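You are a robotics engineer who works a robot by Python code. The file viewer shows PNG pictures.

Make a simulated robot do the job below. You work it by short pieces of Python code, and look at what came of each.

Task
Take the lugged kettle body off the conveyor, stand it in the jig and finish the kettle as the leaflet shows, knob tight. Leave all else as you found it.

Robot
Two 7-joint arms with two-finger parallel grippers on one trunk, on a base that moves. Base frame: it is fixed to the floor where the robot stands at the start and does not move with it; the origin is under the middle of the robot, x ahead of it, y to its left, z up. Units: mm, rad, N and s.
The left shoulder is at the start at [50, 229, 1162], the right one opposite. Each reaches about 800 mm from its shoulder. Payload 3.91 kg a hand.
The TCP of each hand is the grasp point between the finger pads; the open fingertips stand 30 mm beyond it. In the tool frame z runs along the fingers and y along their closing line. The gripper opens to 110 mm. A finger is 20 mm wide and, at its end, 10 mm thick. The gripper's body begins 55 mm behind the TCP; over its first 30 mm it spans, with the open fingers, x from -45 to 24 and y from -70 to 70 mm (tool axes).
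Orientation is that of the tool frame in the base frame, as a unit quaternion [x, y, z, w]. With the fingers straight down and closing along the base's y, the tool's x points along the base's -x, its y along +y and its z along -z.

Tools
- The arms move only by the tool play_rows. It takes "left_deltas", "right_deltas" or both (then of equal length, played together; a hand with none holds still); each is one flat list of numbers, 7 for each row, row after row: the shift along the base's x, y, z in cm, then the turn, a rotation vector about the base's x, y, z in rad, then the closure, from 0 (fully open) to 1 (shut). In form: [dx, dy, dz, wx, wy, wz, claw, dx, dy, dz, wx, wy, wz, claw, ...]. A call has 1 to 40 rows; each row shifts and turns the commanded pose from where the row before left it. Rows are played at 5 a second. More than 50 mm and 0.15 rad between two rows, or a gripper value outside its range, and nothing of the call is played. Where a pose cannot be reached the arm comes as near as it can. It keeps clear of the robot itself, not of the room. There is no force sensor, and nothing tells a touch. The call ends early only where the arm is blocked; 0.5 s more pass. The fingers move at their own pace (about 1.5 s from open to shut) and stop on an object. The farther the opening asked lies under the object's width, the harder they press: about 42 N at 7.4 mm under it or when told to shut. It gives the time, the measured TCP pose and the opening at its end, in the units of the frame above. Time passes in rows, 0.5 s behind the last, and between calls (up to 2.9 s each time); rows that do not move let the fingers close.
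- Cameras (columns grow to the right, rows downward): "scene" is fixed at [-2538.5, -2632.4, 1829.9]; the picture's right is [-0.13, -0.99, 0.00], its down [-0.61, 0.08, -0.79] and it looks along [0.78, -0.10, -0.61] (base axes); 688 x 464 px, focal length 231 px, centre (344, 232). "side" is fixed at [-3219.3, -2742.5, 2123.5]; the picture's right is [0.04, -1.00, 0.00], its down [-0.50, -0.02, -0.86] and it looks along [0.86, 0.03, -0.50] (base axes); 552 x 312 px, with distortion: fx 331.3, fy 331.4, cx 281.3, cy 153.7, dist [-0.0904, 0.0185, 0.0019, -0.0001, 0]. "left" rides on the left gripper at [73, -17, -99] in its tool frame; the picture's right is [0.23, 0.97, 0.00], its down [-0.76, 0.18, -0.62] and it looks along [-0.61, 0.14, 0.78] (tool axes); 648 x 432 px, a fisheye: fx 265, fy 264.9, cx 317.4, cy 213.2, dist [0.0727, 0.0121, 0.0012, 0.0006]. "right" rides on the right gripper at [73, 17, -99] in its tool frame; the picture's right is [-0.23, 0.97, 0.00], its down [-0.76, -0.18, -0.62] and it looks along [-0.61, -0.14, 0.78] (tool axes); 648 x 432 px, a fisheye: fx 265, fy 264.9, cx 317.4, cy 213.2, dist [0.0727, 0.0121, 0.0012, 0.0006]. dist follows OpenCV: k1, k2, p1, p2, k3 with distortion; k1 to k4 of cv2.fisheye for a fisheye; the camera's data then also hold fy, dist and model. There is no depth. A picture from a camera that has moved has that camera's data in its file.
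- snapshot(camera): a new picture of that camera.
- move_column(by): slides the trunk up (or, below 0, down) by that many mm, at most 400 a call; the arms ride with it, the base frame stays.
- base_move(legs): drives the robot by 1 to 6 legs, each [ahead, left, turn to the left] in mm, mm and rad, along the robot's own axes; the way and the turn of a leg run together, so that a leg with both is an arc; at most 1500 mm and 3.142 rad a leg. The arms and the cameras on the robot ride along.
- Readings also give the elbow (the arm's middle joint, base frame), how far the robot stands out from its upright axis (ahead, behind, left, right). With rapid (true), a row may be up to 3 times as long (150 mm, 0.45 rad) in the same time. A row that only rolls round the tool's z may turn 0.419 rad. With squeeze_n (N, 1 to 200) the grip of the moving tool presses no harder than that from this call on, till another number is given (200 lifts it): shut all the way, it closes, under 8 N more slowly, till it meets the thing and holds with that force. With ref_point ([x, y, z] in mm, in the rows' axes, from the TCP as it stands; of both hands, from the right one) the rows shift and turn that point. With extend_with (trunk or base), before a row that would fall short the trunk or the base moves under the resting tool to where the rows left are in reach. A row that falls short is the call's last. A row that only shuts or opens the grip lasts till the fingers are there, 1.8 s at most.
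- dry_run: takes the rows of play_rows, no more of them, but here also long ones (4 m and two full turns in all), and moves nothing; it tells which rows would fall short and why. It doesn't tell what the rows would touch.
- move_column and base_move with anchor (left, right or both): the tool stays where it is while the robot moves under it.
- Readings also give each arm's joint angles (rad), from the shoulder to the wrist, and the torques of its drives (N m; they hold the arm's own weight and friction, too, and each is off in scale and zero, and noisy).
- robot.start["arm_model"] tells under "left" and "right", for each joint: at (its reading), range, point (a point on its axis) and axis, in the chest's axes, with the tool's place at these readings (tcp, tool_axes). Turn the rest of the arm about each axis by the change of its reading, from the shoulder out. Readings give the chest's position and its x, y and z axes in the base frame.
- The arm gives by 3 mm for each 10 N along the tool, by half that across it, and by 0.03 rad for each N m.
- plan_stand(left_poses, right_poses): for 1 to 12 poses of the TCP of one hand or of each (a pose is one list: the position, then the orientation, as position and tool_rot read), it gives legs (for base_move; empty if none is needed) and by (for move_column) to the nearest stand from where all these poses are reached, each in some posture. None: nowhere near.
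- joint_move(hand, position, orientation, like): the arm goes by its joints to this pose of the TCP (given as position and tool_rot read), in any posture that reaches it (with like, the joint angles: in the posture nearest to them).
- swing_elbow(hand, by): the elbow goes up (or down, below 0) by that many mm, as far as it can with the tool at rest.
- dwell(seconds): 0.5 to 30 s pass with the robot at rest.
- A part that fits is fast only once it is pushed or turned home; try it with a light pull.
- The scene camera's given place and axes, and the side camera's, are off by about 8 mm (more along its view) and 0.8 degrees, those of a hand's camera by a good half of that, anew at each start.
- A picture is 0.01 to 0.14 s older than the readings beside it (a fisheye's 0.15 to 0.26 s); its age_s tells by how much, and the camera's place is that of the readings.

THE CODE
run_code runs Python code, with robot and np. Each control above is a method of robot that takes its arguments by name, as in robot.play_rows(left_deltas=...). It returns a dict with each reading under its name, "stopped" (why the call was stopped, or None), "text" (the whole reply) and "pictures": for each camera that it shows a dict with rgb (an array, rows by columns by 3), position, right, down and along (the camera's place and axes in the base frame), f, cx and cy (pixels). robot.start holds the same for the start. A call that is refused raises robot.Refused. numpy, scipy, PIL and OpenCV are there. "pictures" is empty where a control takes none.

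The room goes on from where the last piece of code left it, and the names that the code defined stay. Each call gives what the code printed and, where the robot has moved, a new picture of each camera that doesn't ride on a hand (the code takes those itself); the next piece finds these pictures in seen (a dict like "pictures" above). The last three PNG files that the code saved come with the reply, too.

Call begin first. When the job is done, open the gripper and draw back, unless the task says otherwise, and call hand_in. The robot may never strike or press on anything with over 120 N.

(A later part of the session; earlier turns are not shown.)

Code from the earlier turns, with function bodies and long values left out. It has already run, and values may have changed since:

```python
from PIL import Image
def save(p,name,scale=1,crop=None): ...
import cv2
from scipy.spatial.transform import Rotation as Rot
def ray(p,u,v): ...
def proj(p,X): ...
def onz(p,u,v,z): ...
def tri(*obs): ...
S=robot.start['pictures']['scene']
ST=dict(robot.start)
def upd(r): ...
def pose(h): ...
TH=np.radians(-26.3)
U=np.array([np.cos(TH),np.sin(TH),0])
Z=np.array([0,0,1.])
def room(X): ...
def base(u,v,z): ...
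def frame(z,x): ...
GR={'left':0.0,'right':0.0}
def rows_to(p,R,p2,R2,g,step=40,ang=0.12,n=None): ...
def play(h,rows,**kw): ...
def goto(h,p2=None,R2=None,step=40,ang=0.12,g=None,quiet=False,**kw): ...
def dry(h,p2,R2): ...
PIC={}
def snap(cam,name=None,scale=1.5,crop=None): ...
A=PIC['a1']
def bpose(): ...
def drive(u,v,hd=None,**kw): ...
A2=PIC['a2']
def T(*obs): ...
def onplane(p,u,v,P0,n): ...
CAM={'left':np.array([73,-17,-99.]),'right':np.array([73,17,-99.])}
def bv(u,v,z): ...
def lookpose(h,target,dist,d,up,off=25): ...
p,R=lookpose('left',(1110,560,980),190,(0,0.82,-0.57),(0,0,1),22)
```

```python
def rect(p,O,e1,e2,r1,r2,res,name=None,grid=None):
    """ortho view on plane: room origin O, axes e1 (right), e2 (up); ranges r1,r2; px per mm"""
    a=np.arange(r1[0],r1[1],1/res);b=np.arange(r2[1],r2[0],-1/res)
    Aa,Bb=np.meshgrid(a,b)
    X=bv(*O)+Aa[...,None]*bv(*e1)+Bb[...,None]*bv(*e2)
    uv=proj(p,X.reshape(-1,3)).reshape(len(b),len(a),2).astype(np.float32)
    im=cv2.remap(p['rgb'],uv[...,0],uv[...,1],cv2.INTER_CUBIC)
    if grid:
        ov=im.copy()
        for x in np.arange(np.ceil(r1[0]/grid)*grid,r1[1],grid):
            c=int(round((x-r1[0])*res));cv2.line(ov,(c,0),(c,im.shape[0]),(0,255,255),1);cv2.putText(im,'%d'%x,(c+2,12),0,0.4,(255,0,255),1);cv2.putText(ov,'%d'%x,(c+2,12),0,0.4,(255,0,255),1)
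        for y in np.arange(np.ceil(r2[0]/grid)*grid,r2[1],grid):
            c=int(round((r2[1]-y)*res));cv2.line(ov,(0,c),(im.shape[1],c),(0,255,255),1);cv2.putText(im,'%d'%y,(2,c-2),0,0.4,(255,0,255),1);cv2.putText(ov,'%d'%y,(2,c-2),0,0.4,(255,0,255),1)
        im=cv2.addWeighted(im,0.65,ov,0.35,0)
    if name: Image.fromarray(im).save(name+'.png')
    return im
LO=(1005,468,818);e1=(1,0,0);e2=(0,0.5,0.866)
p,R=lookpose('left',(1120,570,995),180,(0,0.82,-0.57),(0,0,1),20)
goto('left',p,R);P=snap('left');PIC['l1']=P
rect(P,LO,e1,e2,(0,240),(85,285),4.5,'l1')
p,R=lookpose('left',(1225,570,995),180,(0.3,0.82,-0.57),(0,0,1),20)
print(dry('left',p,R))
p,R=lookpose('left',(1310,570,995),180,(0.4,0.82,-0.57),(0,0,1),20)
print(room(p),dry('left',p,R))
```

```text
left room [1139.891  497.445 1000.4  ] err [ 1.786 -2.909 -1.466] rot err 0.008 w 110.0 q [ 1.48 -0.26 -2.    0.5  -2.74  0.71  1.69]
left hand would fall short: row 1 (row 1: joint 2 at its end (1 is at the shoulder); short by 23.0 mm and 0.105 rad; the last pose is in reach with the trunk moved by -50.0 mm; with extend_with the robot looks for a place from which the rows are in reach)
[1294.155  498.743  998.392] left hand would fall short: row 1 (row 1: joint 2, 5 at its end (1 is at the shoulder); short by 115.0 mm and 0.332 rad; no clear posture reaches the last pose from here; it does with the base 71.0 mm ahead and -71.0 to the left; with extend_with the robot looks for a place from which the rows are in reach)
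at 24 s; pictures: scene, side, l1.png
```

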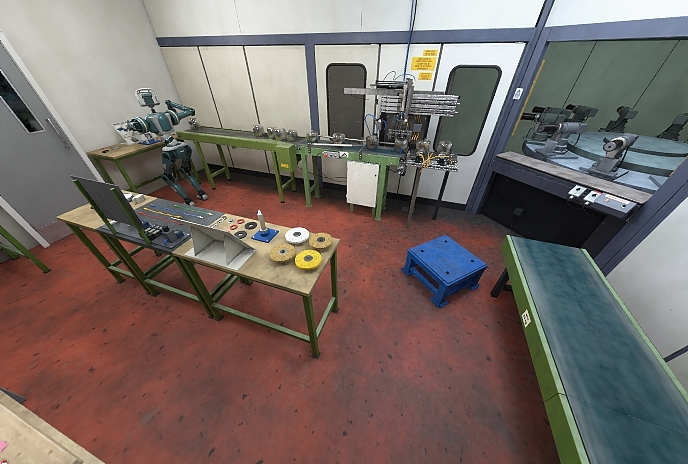

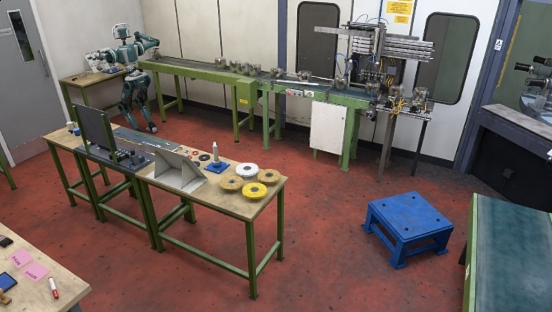

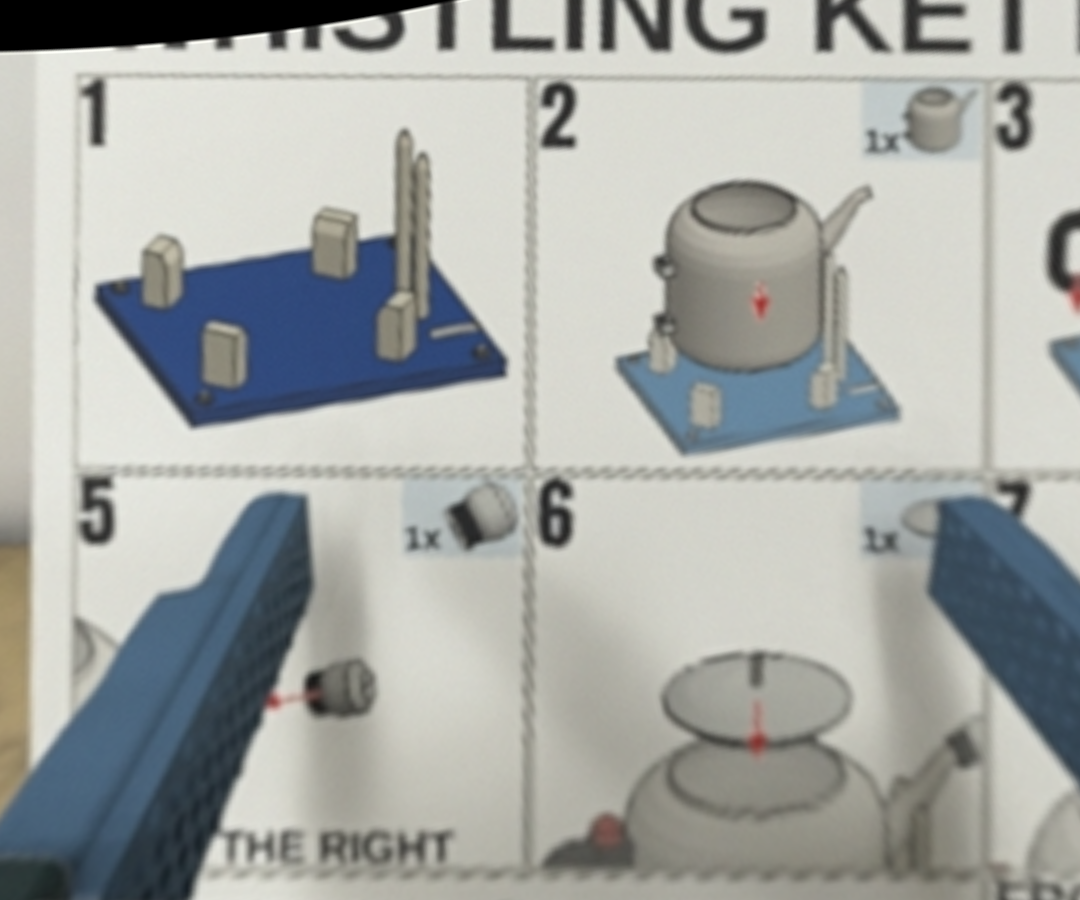

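```python
p,R=lookpose('left',(1085,520,905),190,(0,0.7,-0.7),(0,0,1),20)
print(room(p),room(p+R.apply([0,0,30])),room(p+R.apply([-45,0,-55])))
goto('left',p,R);P=snap('left');PIC['l2']=P
rect(P,LO,e1,e2,(0,220),(0,190),4.5,'l2')
goto('left',bv(900,300,1100),frame(bv(0,0.5,-0.85),bv(0,1,0)))
snap('left','a4',2)
p,R=lookpose('right',(1335,570,1000),180,(0,0.82,-0.57),(0,0,1),20)
print(dry('right',p,R),ST['right_joint angles'])
```

```text
[1102.     444.523  931.351] [1102.     471.712  918.672] [1102.     375.658  913.811]
left room [1101.633  444.627  929.6  ] err [-0.283  0.256 -1.751] rot err 0.007 w 110.0 q [ 1.5  -0.04 -2.04  0.97 -2.7   0.9   1.78]
left room [ 900.884  301.238 1101.1  ] err [1.341 0.718 1.1  ] rot err 0.008 w 110.0 q [ 2.03  0.73 -1.86  1.74 -1.69  1.25  1.05]
every row is in reach [0.801, 1.62, -0.363, 1.981, -1.353, 1.957, -2.716]
at 27 s; pictures: scene, side, l2.png, a4.png
```

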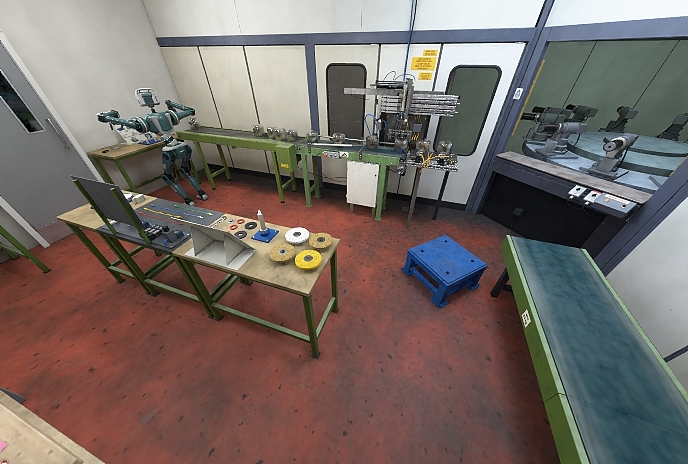

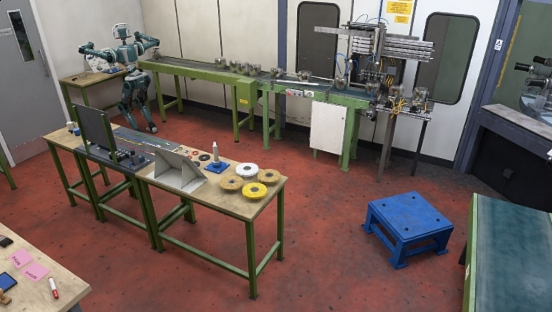

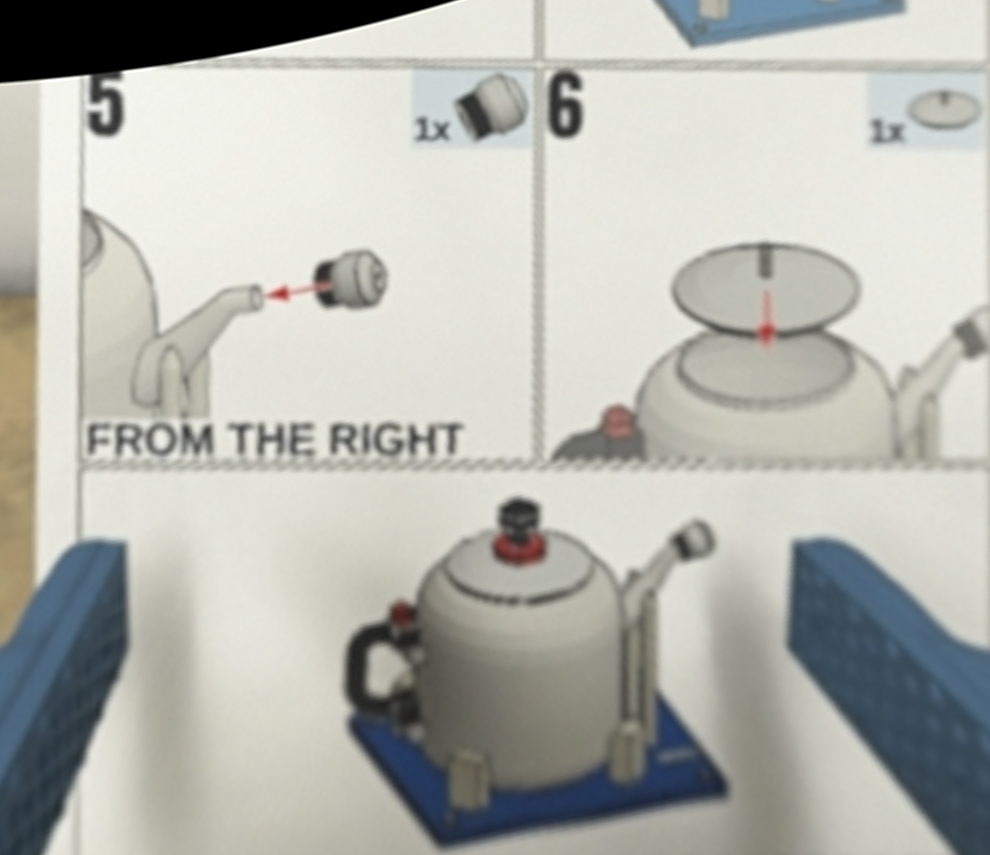

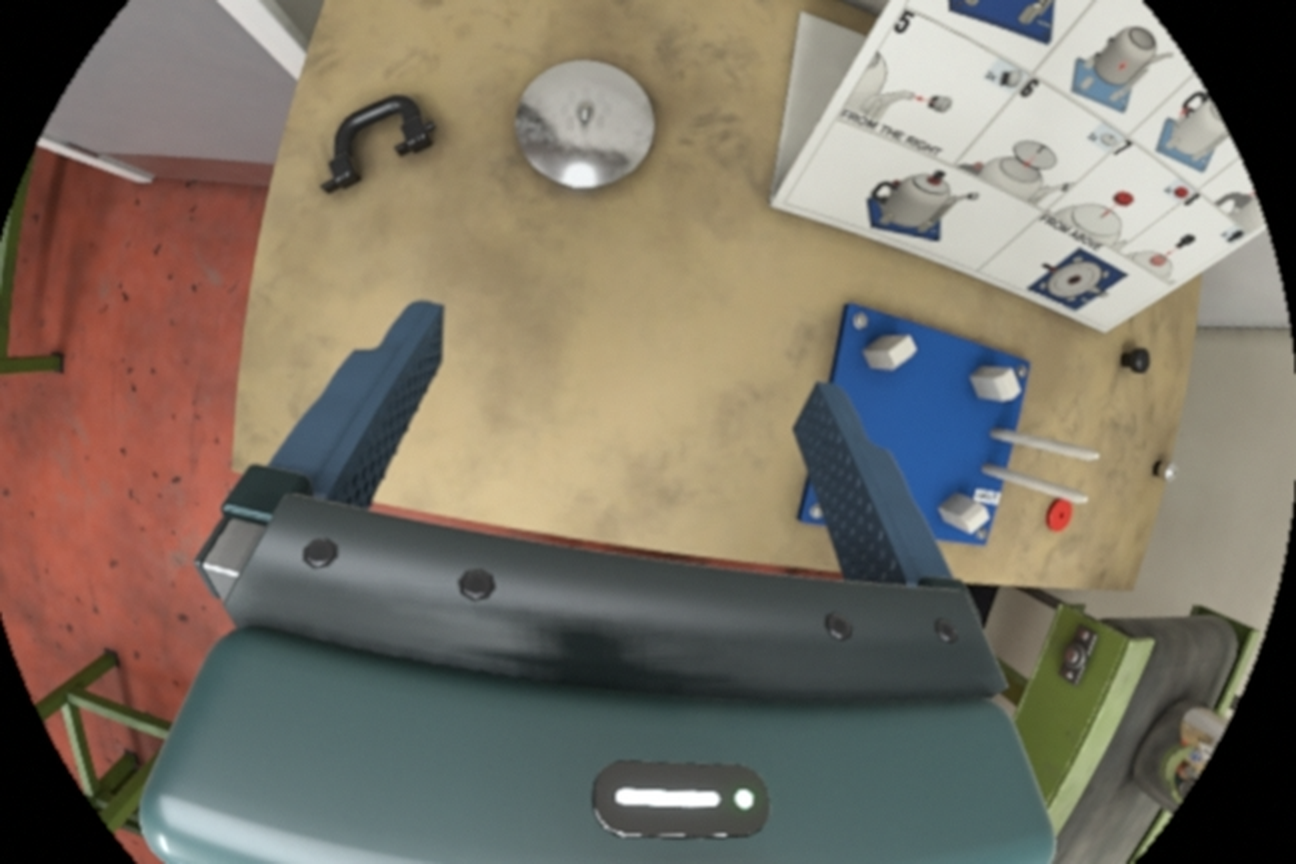

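```python
p0,R0_=pose('right')
goto('right',bv(1420,150,1180),Rot.from_rotvec([0,0,-1.7])*R0_)
goto('right',bv(1350,280,1120),frame(bv(0,0.7,-0.7),bv(0,1,0)))
snap('right','b1',2)
p,R=lookpose('right',(1335,575,1005),180,(0,0.82,-0.57),(0,0,1),20)
goto('right',p,R);P=snap('right');PIC['l3']=P
rect(P,LO,e1,e2,(210,430),(85,285),5,'l3')
```

```text
right room [1419.138  150.23  1181.   ] err [-0.671  0.588  1.   ] rot err 0.005 w 109.9 q [-0.28  2.35  0.45  1.72 -0.83  1.52 -1.02]
right room [1350.991  277.958 1118.7  ] err [-0.017 -2.27  -1.3  ] rot err 0.007 w 109.9 q [-0.49  2.4   0.48  2.   -1.77  0.66  1.22]
right room [1326.479  441.306 1040.8  ] err [-20.293 -60.196  28.934] rot err 0.153 w 109.9 q [-1.17  2.55  0.78  1.49 -2.71  0.59  1.86]
at 36 s; pictures: scene, side, b1.png, l3.png
```

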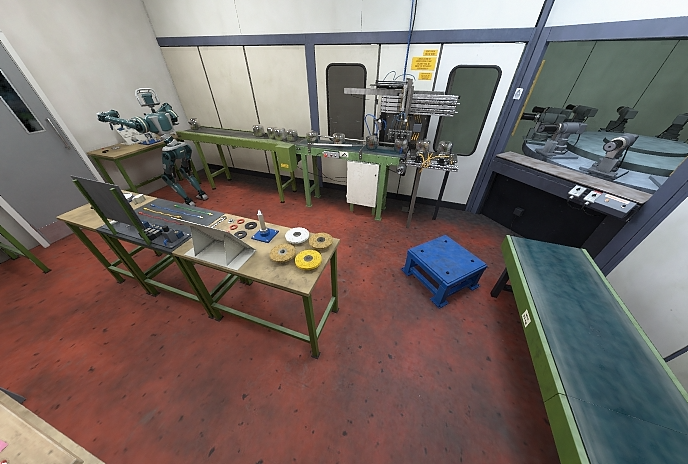

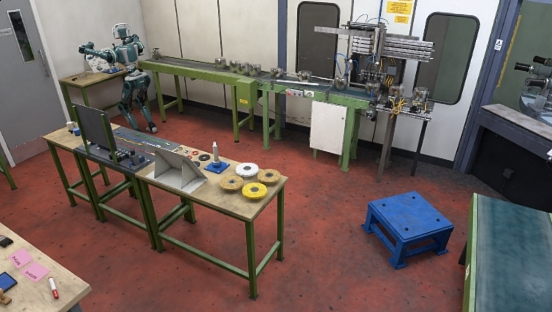

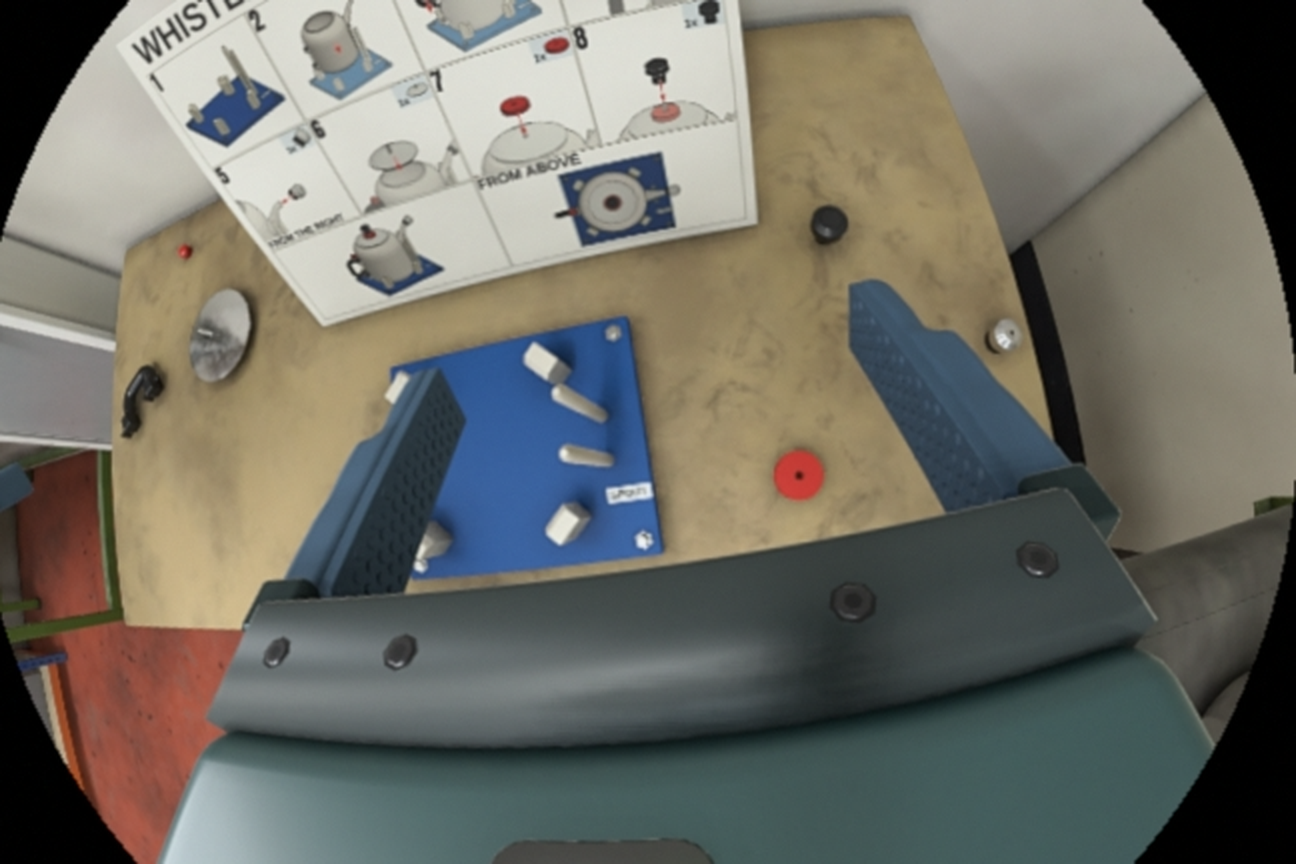

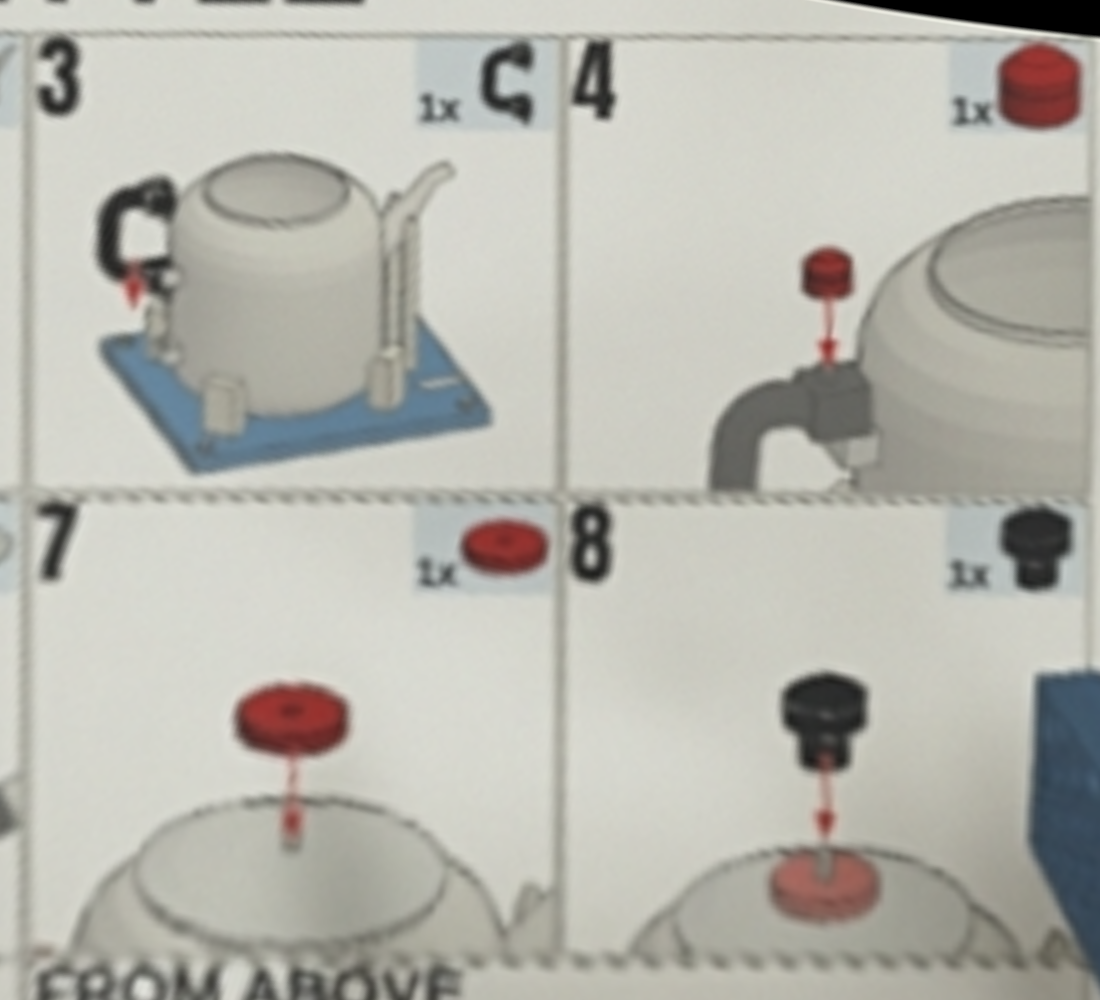

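```python
from scipy.optimize import least_squares
AM=robot.start['arm_model']
def chest():
    return np.array(ST['chest position'],float),np.array(ST['chest axes'],float).T
def rodr(a,t):
    K=np.array([[0,-a[2],a[1]],[a[2],0,-a[0]],[-a[1],a[0],0]]);return np.eye(3)+np.sin(t)*K+(1-np.cos(t))*K@K
def fk(h,q,ch=None,full=False):
    m=AM[h];Rr=np.eye(3);t=np.zeros(3);pts=[];axs=[]
    for i in range(7):
        a=np.array(m['axis'][i]);a=a/np.linalg.norm(a);pt=np.array(m['point'][i])
        pts.append(Rr@pt+t);axs.append(Rr@a)
        Ri=rodr(a,q[i]-m['at'][i]);t=Rr@(pt-Ri@pt)+t;Rr=Rr@Ri
    c,C=ch if ch is not None else chest()
    p=C@(Rr@np.array(m['tcp'])+t)+c;Rm=C@Rr@np.array(m['tool_axes']).T
    if full: return p,Rm,np.array(pts)@C.T+c,np.array(axs)@C.T
    return p,Rot.from_matrix(Rm)
for h in('left','right'):
    p,R=fk(h,ST[h+'_joint angles']);print(p-pose(h)[0],(R*pose(h)[1].inv()).magnitude())
def chest_at(u,v,hd,z):
    a=hd+TH;return base(u,v,z),rodr(Z,a)
def ik(h,p,R,q0,ch=None,it=80,center=0.0):
    rg=np.array(AM[h]['range']);q=np.clip(np.array(q0,float),rg[:,0]+.03,rg[:,1]-.03);Rm=R.as_matrix();mid=rg.mean(1);hw=(rg[:,1]-rg[:,0])/2
    for k in range(it):
        pp,RR,pts,axs=fk(h,q,ch,True)
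        e=np.r_[(p-pp)/300,Rot.from_matrix(Rm@RR.T).as_rotvec()]
        J=np.vstack([np.cross(axs,pp-pts).T/300,axs.T])
        Jp=J.T@np.linalg.inv(J@J.T+1e-3*np.eye(6));dq=Jp@e
        if center and k<it-15:
            s=(q-mid)/hw;dq+=(np.eye(7)-np.linalg.pinv(J)@J)@(-center*s**5/hw)
        elif np.linalg.norm(e)<1e-4:break
        n=np.abs(dq).max()
        if n>0.3:dq*=0.3/n
        q=np.clip(q+dq,rg[:,0]+.03,rg[:,1]-.03)
    return q,np.linalg.norm(e[:3])*300,np.linalg.norm(e[3:])
def margin(h,q):
    rg=np.array(AM[h]['range']);return np.minimum(q-rg[:,0],rg[:,1]-q)
rng=np.random.default_rng(0)
def iks(h,p,R,ch=None,n=25,show=True):
    rg=np.array(AM[h]['range']);out=[]
    for _ in range(n):
        q,e1_,e2_=ik(h,p,R,rng.uniform(rg[:,0],rg[:,1]),ch,center=1.0)
        if e1_<1 and e2_<.01 and all(np.abs(q-o).max()>0.4 for o in out): out.append(q)
    out.sort(key=lambda q:-margin(h,q).min())
    if show:
        for q in out[:6]: print(np.round(q,2),'margin %.2f'%margin(h,q).min(),'elbow',np.round(room(fk(h,q,ch,True)[2][3])))
    return out
print(room(ST['right_elbow']),room(ST['left_elbow']))
o=iks('right',bv(1400,250,1130),frame(bv(0,0.5,-0.85),bv(0,1,0)))
print()
o=iks('right',*lookpose('right',(1335,575,1005),180,(0,0.82,-0.57),(0,0,1),20))
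```

```text
[-0.265 -0.648  1.097] 0.0024794754799133934
[-0.13  -2.542  1.549] 0.0017834143285491077
[1474.356   40.987 1254.   ] [ 665.886   14.54  1271.2  ]
[ 1.89  1.13 -1.54  1.87 -1.7   1.44  0.74] margin 0.57 elbow [1585.  -68. 1211.]
[ 1.87  1.13 -1.51  1.87  1.43 -1.45 -2.41] margin 0.55 elbow [1585.  -67. 1208.]
[-0.58  2.16  0.73  1.87  1.7  -1.08 -2.4 ] margin 0.41 elbow [1564.  -98. 1308.]
[-0.54  2.18  0.67  1.87 -1.41  1.04  0.73] margin 0.38 elbow [1559. -100. 1316.]
[ 2.64 -0.36  2.52  1.87  1.16  0.78 -1.09] margin 0.04 elbow [1216.  -52. 1413.]

[ 1.32  0.55 -1.45  1.11  0.13 -0.57 -1.79] margin 0.95 elbow [1458.   57. 1096.]
[ 0.88 -0.24  0.41  1.11 -0.04 -0.63  2.7 ] margin 0.17 elbow [1249.   38.  984.]
at 36 s; pictures: none, as the robot has not moved
```

```python
Rv=frame(bv(0,0.5,-0.85),bv(0,1,0))
goto('right',bv(1400,200,1220),Rv)
def jmove(h,p,R,like):
    r=upd(robot.joint_move(hand=h,position=[float(x) for x in p],orientation=[float(x) for x in R.as_quat()],like=[float(x) for x in like]))
    pp,RR=pose(h);print(h,'room',room(pp),'err',pp-p,'rot %.3f'%(RR*R.inv()).magnitude(),np.round(ST[h+'_joint angles'],2));return r
try:
    jmove('right',bv(1400,200,1220),Rv,[1.89,1.13,-1.54,1.87,-1.7,1.44,0.74])
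except robot.Refused as e: print(e)
snap('right','b2',2)
```

```text
right room [1399.278  197.861 1220.3  ] err [-1.595 -1.598  0.3  ] rot err 0.013 w 109.9 q [-0.26  2.16  0.68  1.89 -1.24  1.26  0.66]
right room [1400.409  200.763 1221.1  ] err [0.705 0.502 1.1  ] rot 0.006 [ 2.07  1.14 -1.43  1.87 -1.54  1.68  0.73]
at 43 s; pictures: scene, side, b2.png
```

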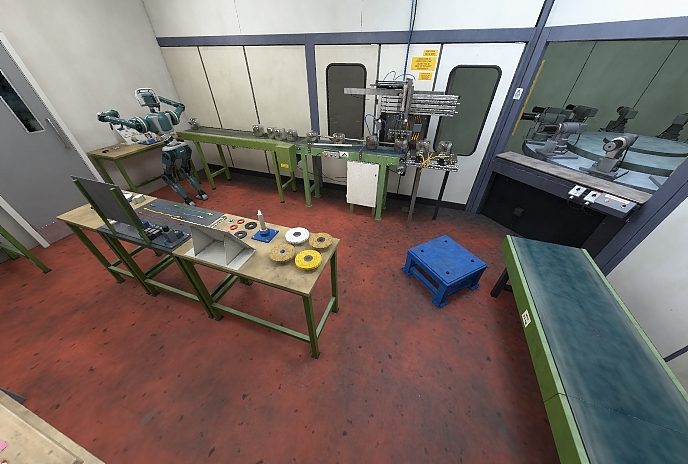

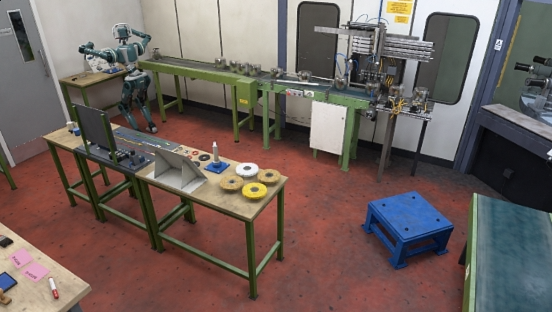

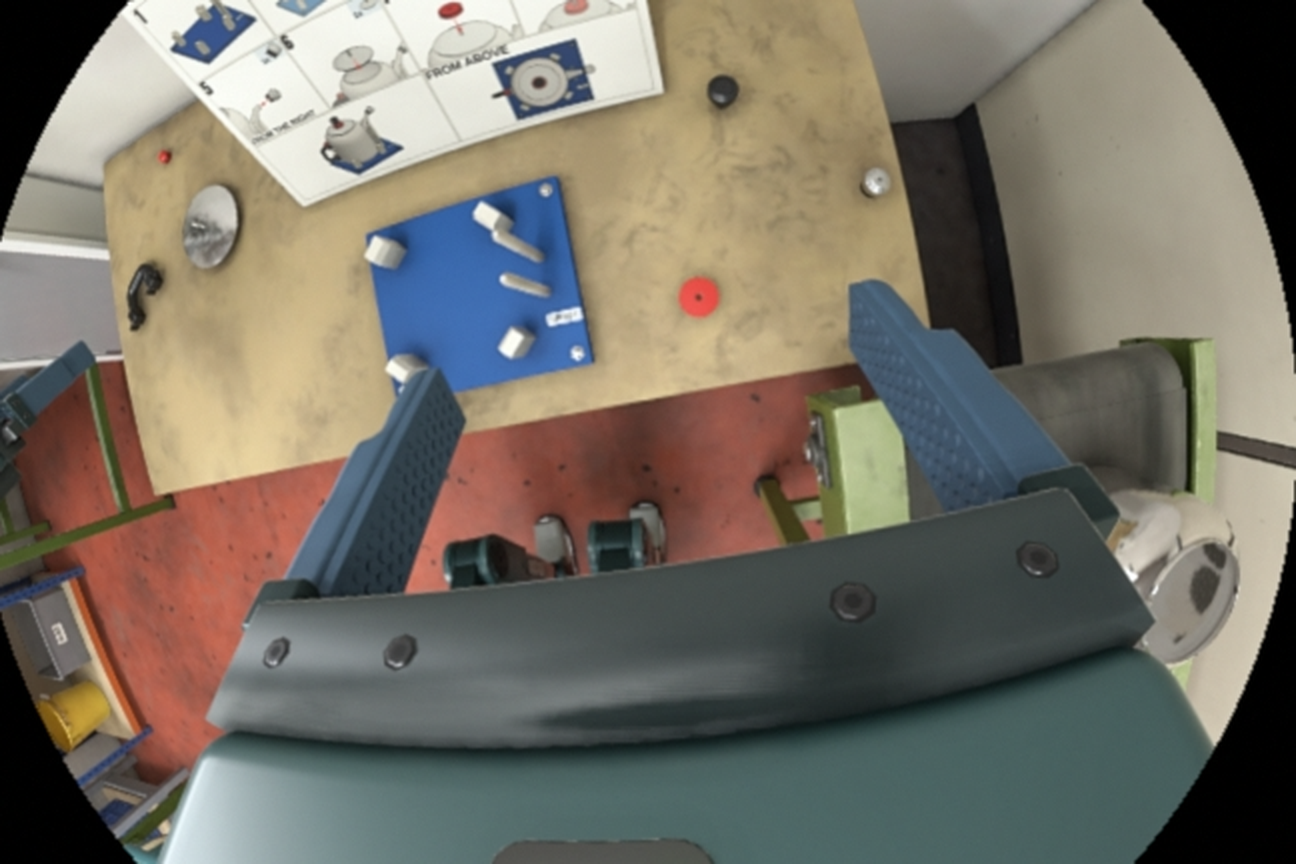

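```python
p,R=lookpose('right',(1700,-20,980),380,(0.55,0.1,-0.8),(1,0.3,0),22)
print(room(p),dry('right',p,R))
goto('right',p,R);snap('right','k1',2)
p,R=lookpose('right',(1700,-20,980),380,(0.35,0.55,-0.75),(0.5,1,0),22)
print(room(p),dry('right',p,R))
```

```text
[1524.413  -39.018 1175.146] right hand would fall short: row 1 (row 1: joint 1, 6 at its end (1 is at the shoulder); short by 111.0 mm and 0.541 rad; the last pose is in reach with the trunk moved by -100.0 mm; with extend_with the robot looks for a place from which the rows are in reach)
right room [1472.427   59.108 1193.8  ] err [ -3.128 111.003  18.654] rot err 0.541 w 109.9 q [ 2.97  1.36 -2.27  2.44 -1.73  2.    1.47]
[1584.199 -178.341 1155.479] right hand would fall short: row 1 (row 1: joint 1, 6 at its end (1 is at the shoulder); short by 265.0 mm and 0.436 rad; another posture of the arm reaches the last pose; with extend_with the robot looks for a place from which the rows are in reach)
at 45 s; pictures: scene, side, k1.png
```

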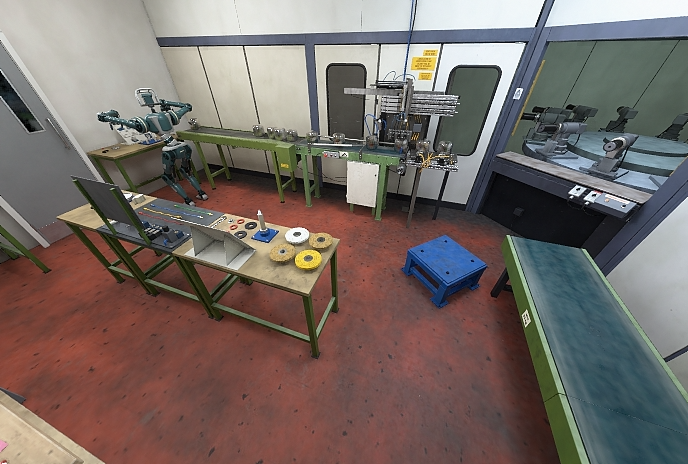

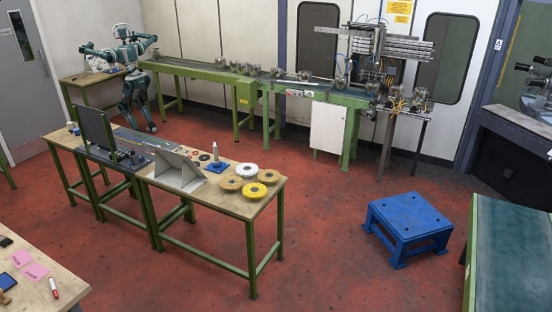

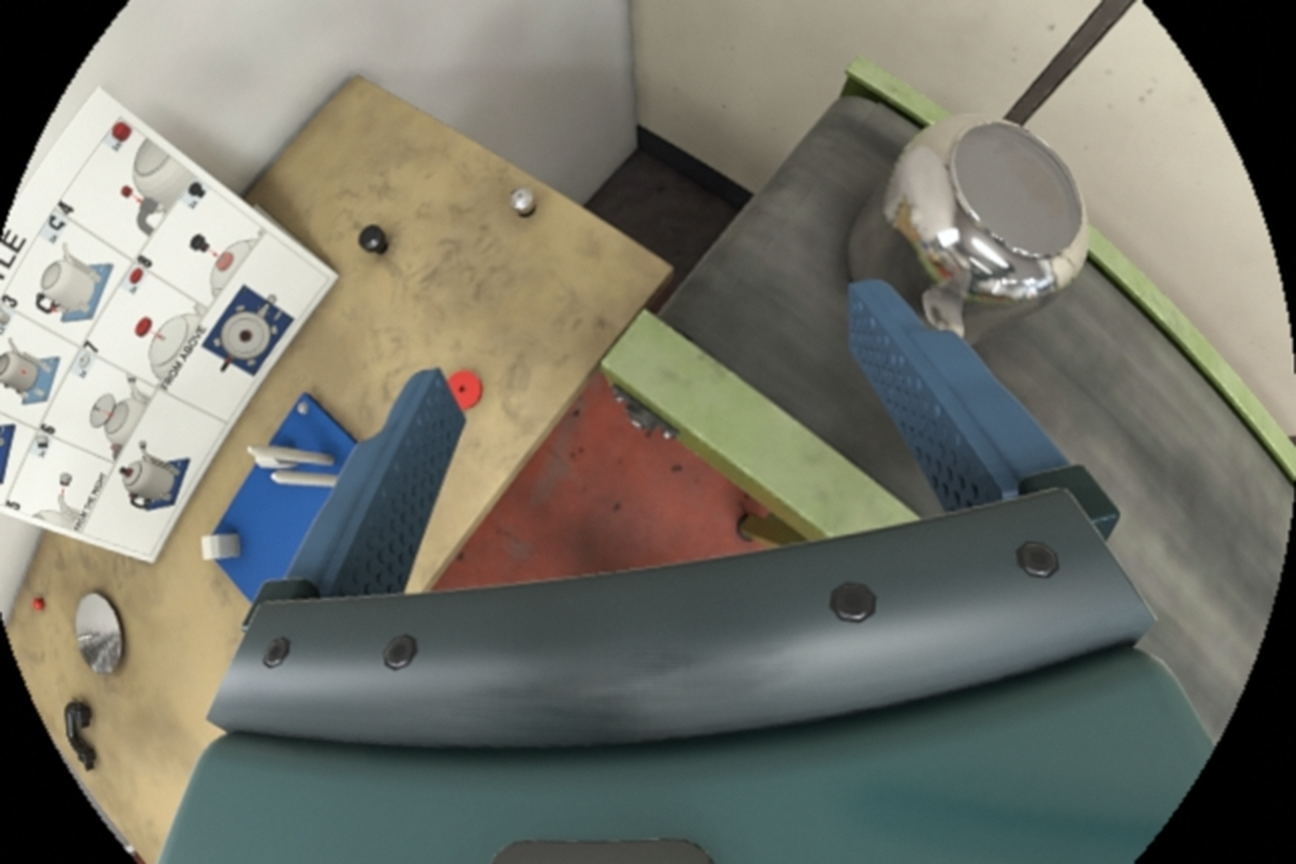

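```python
def goto(h,p2=None,R2=None,step=40,ang=0.12,g=None,quiet=False,check=True,**kw):
    p,R=pose(h)
    if p2 is None:p2=p
    if R2 is None:R2=R
    if g is not None: GR[h]=g
    rows=rows_to(p,R,p2,R2,GR[h],step,ang)
    if check:
        t=dry(h,p2,R2)
        if 'every row is in reach' not in t: raise RuntimeError(t)
    r=play(h,rows,**kw)
    p,R=pose(h)
    if not quiet: print(h,'room',room(p),'err',room(p-np.array(p2)),'rot err %.3f'%(R*R2.inv()).magnitude(),'w',ST[h+'_width'],'q',np.round(ST[h+'_joint angles'],2))
    return r
K1=PIC['k1'];B2=PIC['b2'];B1=PIC['b1']
print('mouth',T((K1,1020/2,189/2),(B2,1190/2,598/2)))
print('conv corner',T((K1,645/2,310/2),(B2,880/2,402/2)),T((K1,857/2,58/2),(B2,1213/2,339/2)))
print('whistle',T((K1,522/2,200/2),(B2,876/2,181/2),(B1,1006/2,334/2)))
print('knob',T((K1,372/2,238/2),(B2,723/2,90/2),(B1,829/2,221/2)))
print('ring',T((K1,462/2,389/2),(B2,698/2,297/2),(B1,799/2,475/2)))
print('jig corner',T((K1,305/2,394/2),(B2,557/2,177/2),(B1,626/2,317/2)))
print('leaf corner',T((K1,338/2,275/2),(B2,663/2,93/2),(B1,757/2,224/2)))
save(K1,'c.png',6,(400,40,580,200))
```

```text
mouth (array([1770.967,  -33.938, 1036.533]), [0.9, 0.9])
conv corner (array([1566.481,  140.824,  910.2  ]), [5.7, 5.7]) (array([1932.455,  141.464,  912.746]), [2.5, 2.5])
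whistle (array([1614.541,  334.971,  846.438]), [1.9, 1.8, 0.8])
knob (array([1489.749,  445.955,  852.605]), [2.7, 0.9, 1.9])
ring (array([1426.932,  256.836,  834.234]), [1.9, 1.1, 0.8])
jig corner (array([1315.184,  403.719,  833.848]), [3.5, 1.8, 2.3])
leaf corner (array([1435.019,  460.669,  840.154]), [2.0, 0.7, 1.4])
at 45 s; pictures: c.png
```

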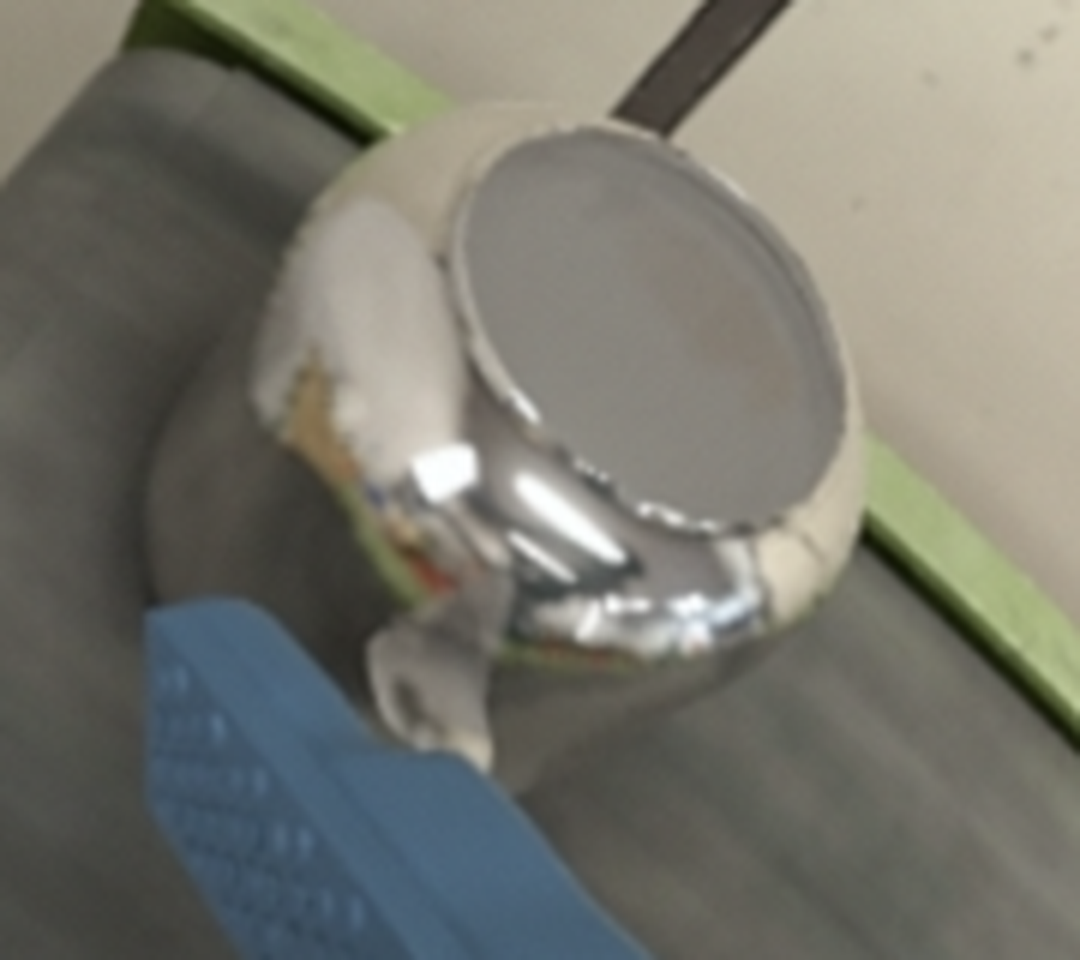

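```python
def tool(yaw,tilt=0,side=0):
    """tool z down; camera side (tool x) toward room yaw (deg); tilt: z leans toward x side; side: roll about x"""
    y=np.radians(yaw);R=frame(-Z,bv(np.cos(y),np.sin(y),0))
    return R*Rot.from_rotvec([0,np.radians(tilt),0])*Rot.from_rotvec([np.radians(side),0,0])
VIEWS=[]
def view(h,name=None,scale=2,crop=None):
    upd(robot.dwell(seconds=0.5))
    P=snap(h,name,scale,crop);P['hand']=h;P['q']=np.array(ST[h+'_joint angles']);P['chest']=chest();P['w']=ST[h+'_width'];P['base']=bpose();VIEWS.append(P);return P
plan=[((1450,200,1150),tool(90,25)),((1480,330,1020),tool(90,15)),((1500,330,1000),tool(30,10)),((1520,300,1050),tool(-20,15)),((1430,230,1000),tool(-70,0)),((1380,300,1080),tool(-110,-10)),((1420,280,1080),tool(-40,-5)),((1400,300,1040),tool(60,0,20)),((1400,330,1060),tool(140,15)),((1330,300,1080),tool(170,20)),((1330,300,1100),tool(100,20,-15))]
for p,R in plan:
    try:
        goto('right',bv(*p),R);view('right')
    except RuntimeError as e: print(p,e)
def sheet(ps,name,n=3,s=0.7):
    ims=[cv2.resize(p['rgb'] if isinstance(p,dict) else p,None,fx=s,fy=s,interpolation=cv2.INTER_AREA if s<1 else cv2.INTER_CUBIC) for p in ps]
    while len(ims)%n: ims.append(np.zeros_like(ims[0]))
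    Image.fromarray(np.vstack([np.hstack(ims[i:i+n]) for i in range(0,len(ims),n)])).save(name+'.png')
sheet(VIEWS,'sh')
```

```text
right room [1450.809  200.351 1150.7  ] err [0.809 0.351 0.7  ] rot err 0.003 w 109.9 q [ 2.41  1.25 -2.02  1.89 -1.48  1.47  0.6 ]
right room [1477.348  330.145 1016.7  ] err [-2.652  0.145 -3.3  ] rot err 0.006 w 109.9 q [ 1.94  0.88 -2.08  1.24 -1.35  1.2   0.29]
right room [1503.464  329.89  1001.   ] err [ 3.464 -0.11   1.   ] rot err 0.007 w 109.9 q [ 1.91  0.75 -2.15  1.05 -1.35  1.36  1.27]
right room [1520.85   298.549 1049.7  ] err [ 0.85  -1.451 -0.3  ] rot err 0.005 w 109.9 q [ 1.98  0.73 -2.16  1.02 -1.38  1.61  2.1 ]
(1430, 230, 1000) right hand would fall short: row 1 (row 1: joint 3, 7 at its end (1 is at the shoulder); short by 21.0 mm and 0.14 rad; another posture of the arm reaches the last pose; with extend_with the robot looks for a place from which the rows are in reach)
(1380, 300, 1080) right hand would fall short: row 1 (row 1: joint 3, 7 at its end (1 is at the shoulder); short by 66.0 mm and 0.75 rad; another posture of the arm reaches the last pose; with extend_with the robot looks for a place from which the rows are in reach)
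right room [1418.847  280.819 1081.9  ] err [-1.153  0.819  1.9  ] rot err 0.006 w 109.9 q [ 2.06  0.84 -2.02  1.32 -1.2   1.52  2.67]
right room [1401.626  299.413 1039.   ] err [ 1.626 -0.587 -1.   ] rot err 0.010 w 109.9 q [ 1.82  0.95 -1.79  1.36 -1.2   1.31  0.89]
right room [1398.054  329.662 1060.5  ] err [-1.946 -0.338  0.5  ] rot err 0.005 w 109.9 q [ 1.84  0.81 -1.76  1.19 -1.27  1.42 -0.52]
right room [1329.89   298.985 1079.2  ] err [-0.11  -1.015 -0.8  ] rot err 0.008 w 109.9 q [ 1.81  0.79 -1.65  1.29 -1.16  1.48 -0.9 ]
right room [1330.974  301.305 1100.8  ] err [0.974 1.305 0.8  ] rot err 0.008 w 109.9 q [ 2.04  0.71 -1.88  1.61 -1.65  1.46  0.73]
at 69 s; pictures: scene, side, sh.png
```

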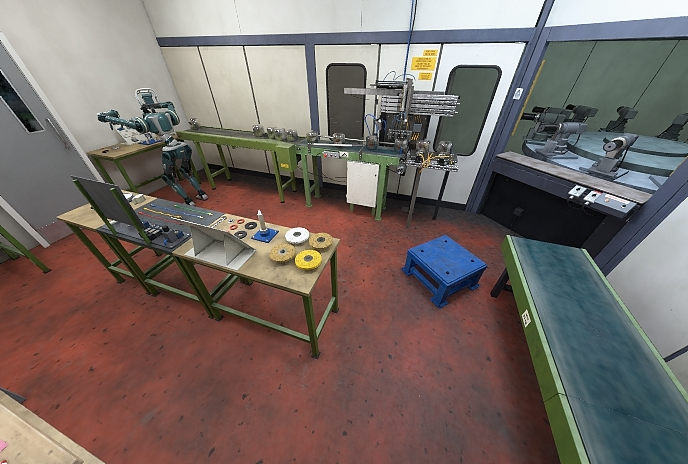

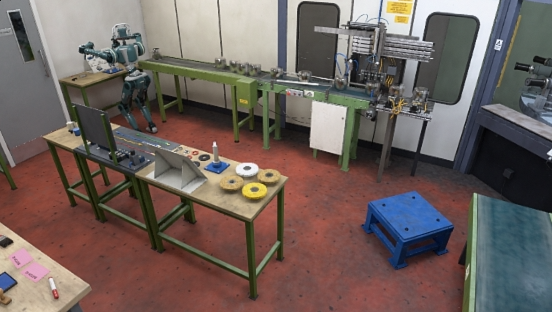

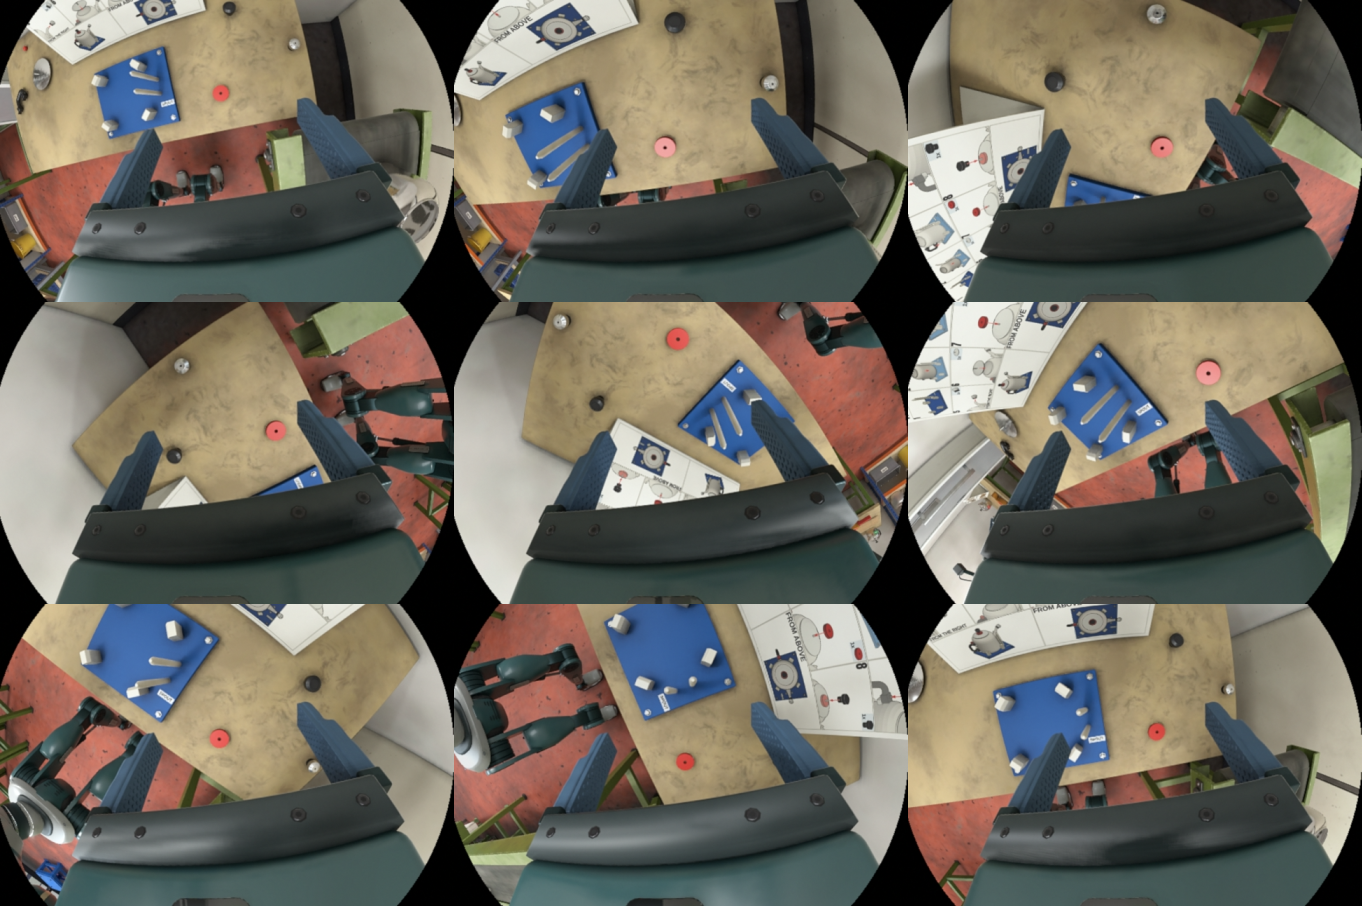

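```python
goto('right',bv(1450,220,1150),tool(90,15))
n0=len(VIEWS)
plan=[((820,400,1020),tool(90,15)),((760,400,960),tool(130,15)),((780,380,980),tool(170,15)),((850,380,1000),tool(40,15)),((820,400,980),tool(-10,10)),((800,370,980),tool(-60,0)),((780,380,960),tool(-100,0)),((950,300,1020),tool(-40,0)),((1060,300,1050),tool(10,20)),((1120,300,1080),tool(70,15,10)),((950,300,1080),tool(90,15,20))]
for p,R in plan:
    try:
        goto('left',bv(*p),R);view('left')
    except RuntimeError as e: print(p,e)
sheet(VIEWS[n0:],'sh')
```

```text
right room [1451.712  221.545 1150.   ] err [1.712 1.545 0.   ] rot err 0.004 w 109.9 q [ 2.15  1.12 -1.78  1.66 -1.42  1.64  0.52]
left room [ 820.574  400.087 1020.4  ] err [0.574 0.087 0.4  ] rot err 0.006 w 110.0 q [ 1.78  0.53 -1.86  0.97 -1.43  1.29  0.43]
left room [757.647 399.439 961.5  ] err [-2.353 -0.561  1.5  ] rot err 0.007 w 110.0 q [ 1.7   0.52 -1.95  0.87 -1.51  1.27  1.06]
left room [780.319 379.746 978.6  ] err [ 0.319 -0.254 -1.4  ] rot err 0.004 w 110.0 q [ 1.72  0.42 -1.99  0.81 -1.48  1.46  1.78]
left room [ 851.523  381.25  1000.2  ] err [1.523 1.25  0.2  ] rot err 0.005 w 110.0 q [ 1.68  0.56 -1.73  0.99 -1.32  1.31 -0.47]
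left room [819.984 398.345 980.   ] err [-0.016 -1.655  0.   ] rot err 0.031 w 110.0 q [ 1.59  0.22 -1.68  0.21 -1.29  1.59 -1.72]
left room [799.817 369.862 978.7  ] err [-0.183 -0.138 -1.3  ] rot err 0.006 w 110.0 q [ 1.68  0.48 -1.81  0.8  -1.37  1.5  -2.31]
(780, 380, 960) left hand would fall short: row 1 (row 1: joint 7 at its end (1 is at the shoulder); short by 3.0 mm and 0.07 rad; another posture of the arm reaches the last pose; with extend_with the robot looks for a place from which the rows are in reach)
left room [ 951.279  299.931 1019.7  ] err [ 1.279 -0.069 -0.3  ] rot err 0.009 w 110.0 q [ 1.79  0.42 -1.78  1.26 -1.35  1.53 -1.44]
left room [1058.344  299.973 1050.9  ] err [-1.656 -0.027  0.9  ] rot err 0.003 w 110.0 q [ 1.77  0.35 -1.67  1.26 -1.22  1.29 -0.5 ]
left room [1121.257  297.714 1080.8  ] err [ 1.257 -2.286  0.8  ] rot err 0.005 w 110.0 q [ 1.99 -0.02 -1.9   1.14 -1.36  1.4   0.78]
left room [ 949.144  302.446 1079.4  ] err [-0.856  2.446 -0.6  ] rot err 0.005 w 110.0 q [ 2.09  0.27 -2.09  1.38 -1.41  1.5   1.03]
at 96 s; pictures: scene, side, sh.png
```

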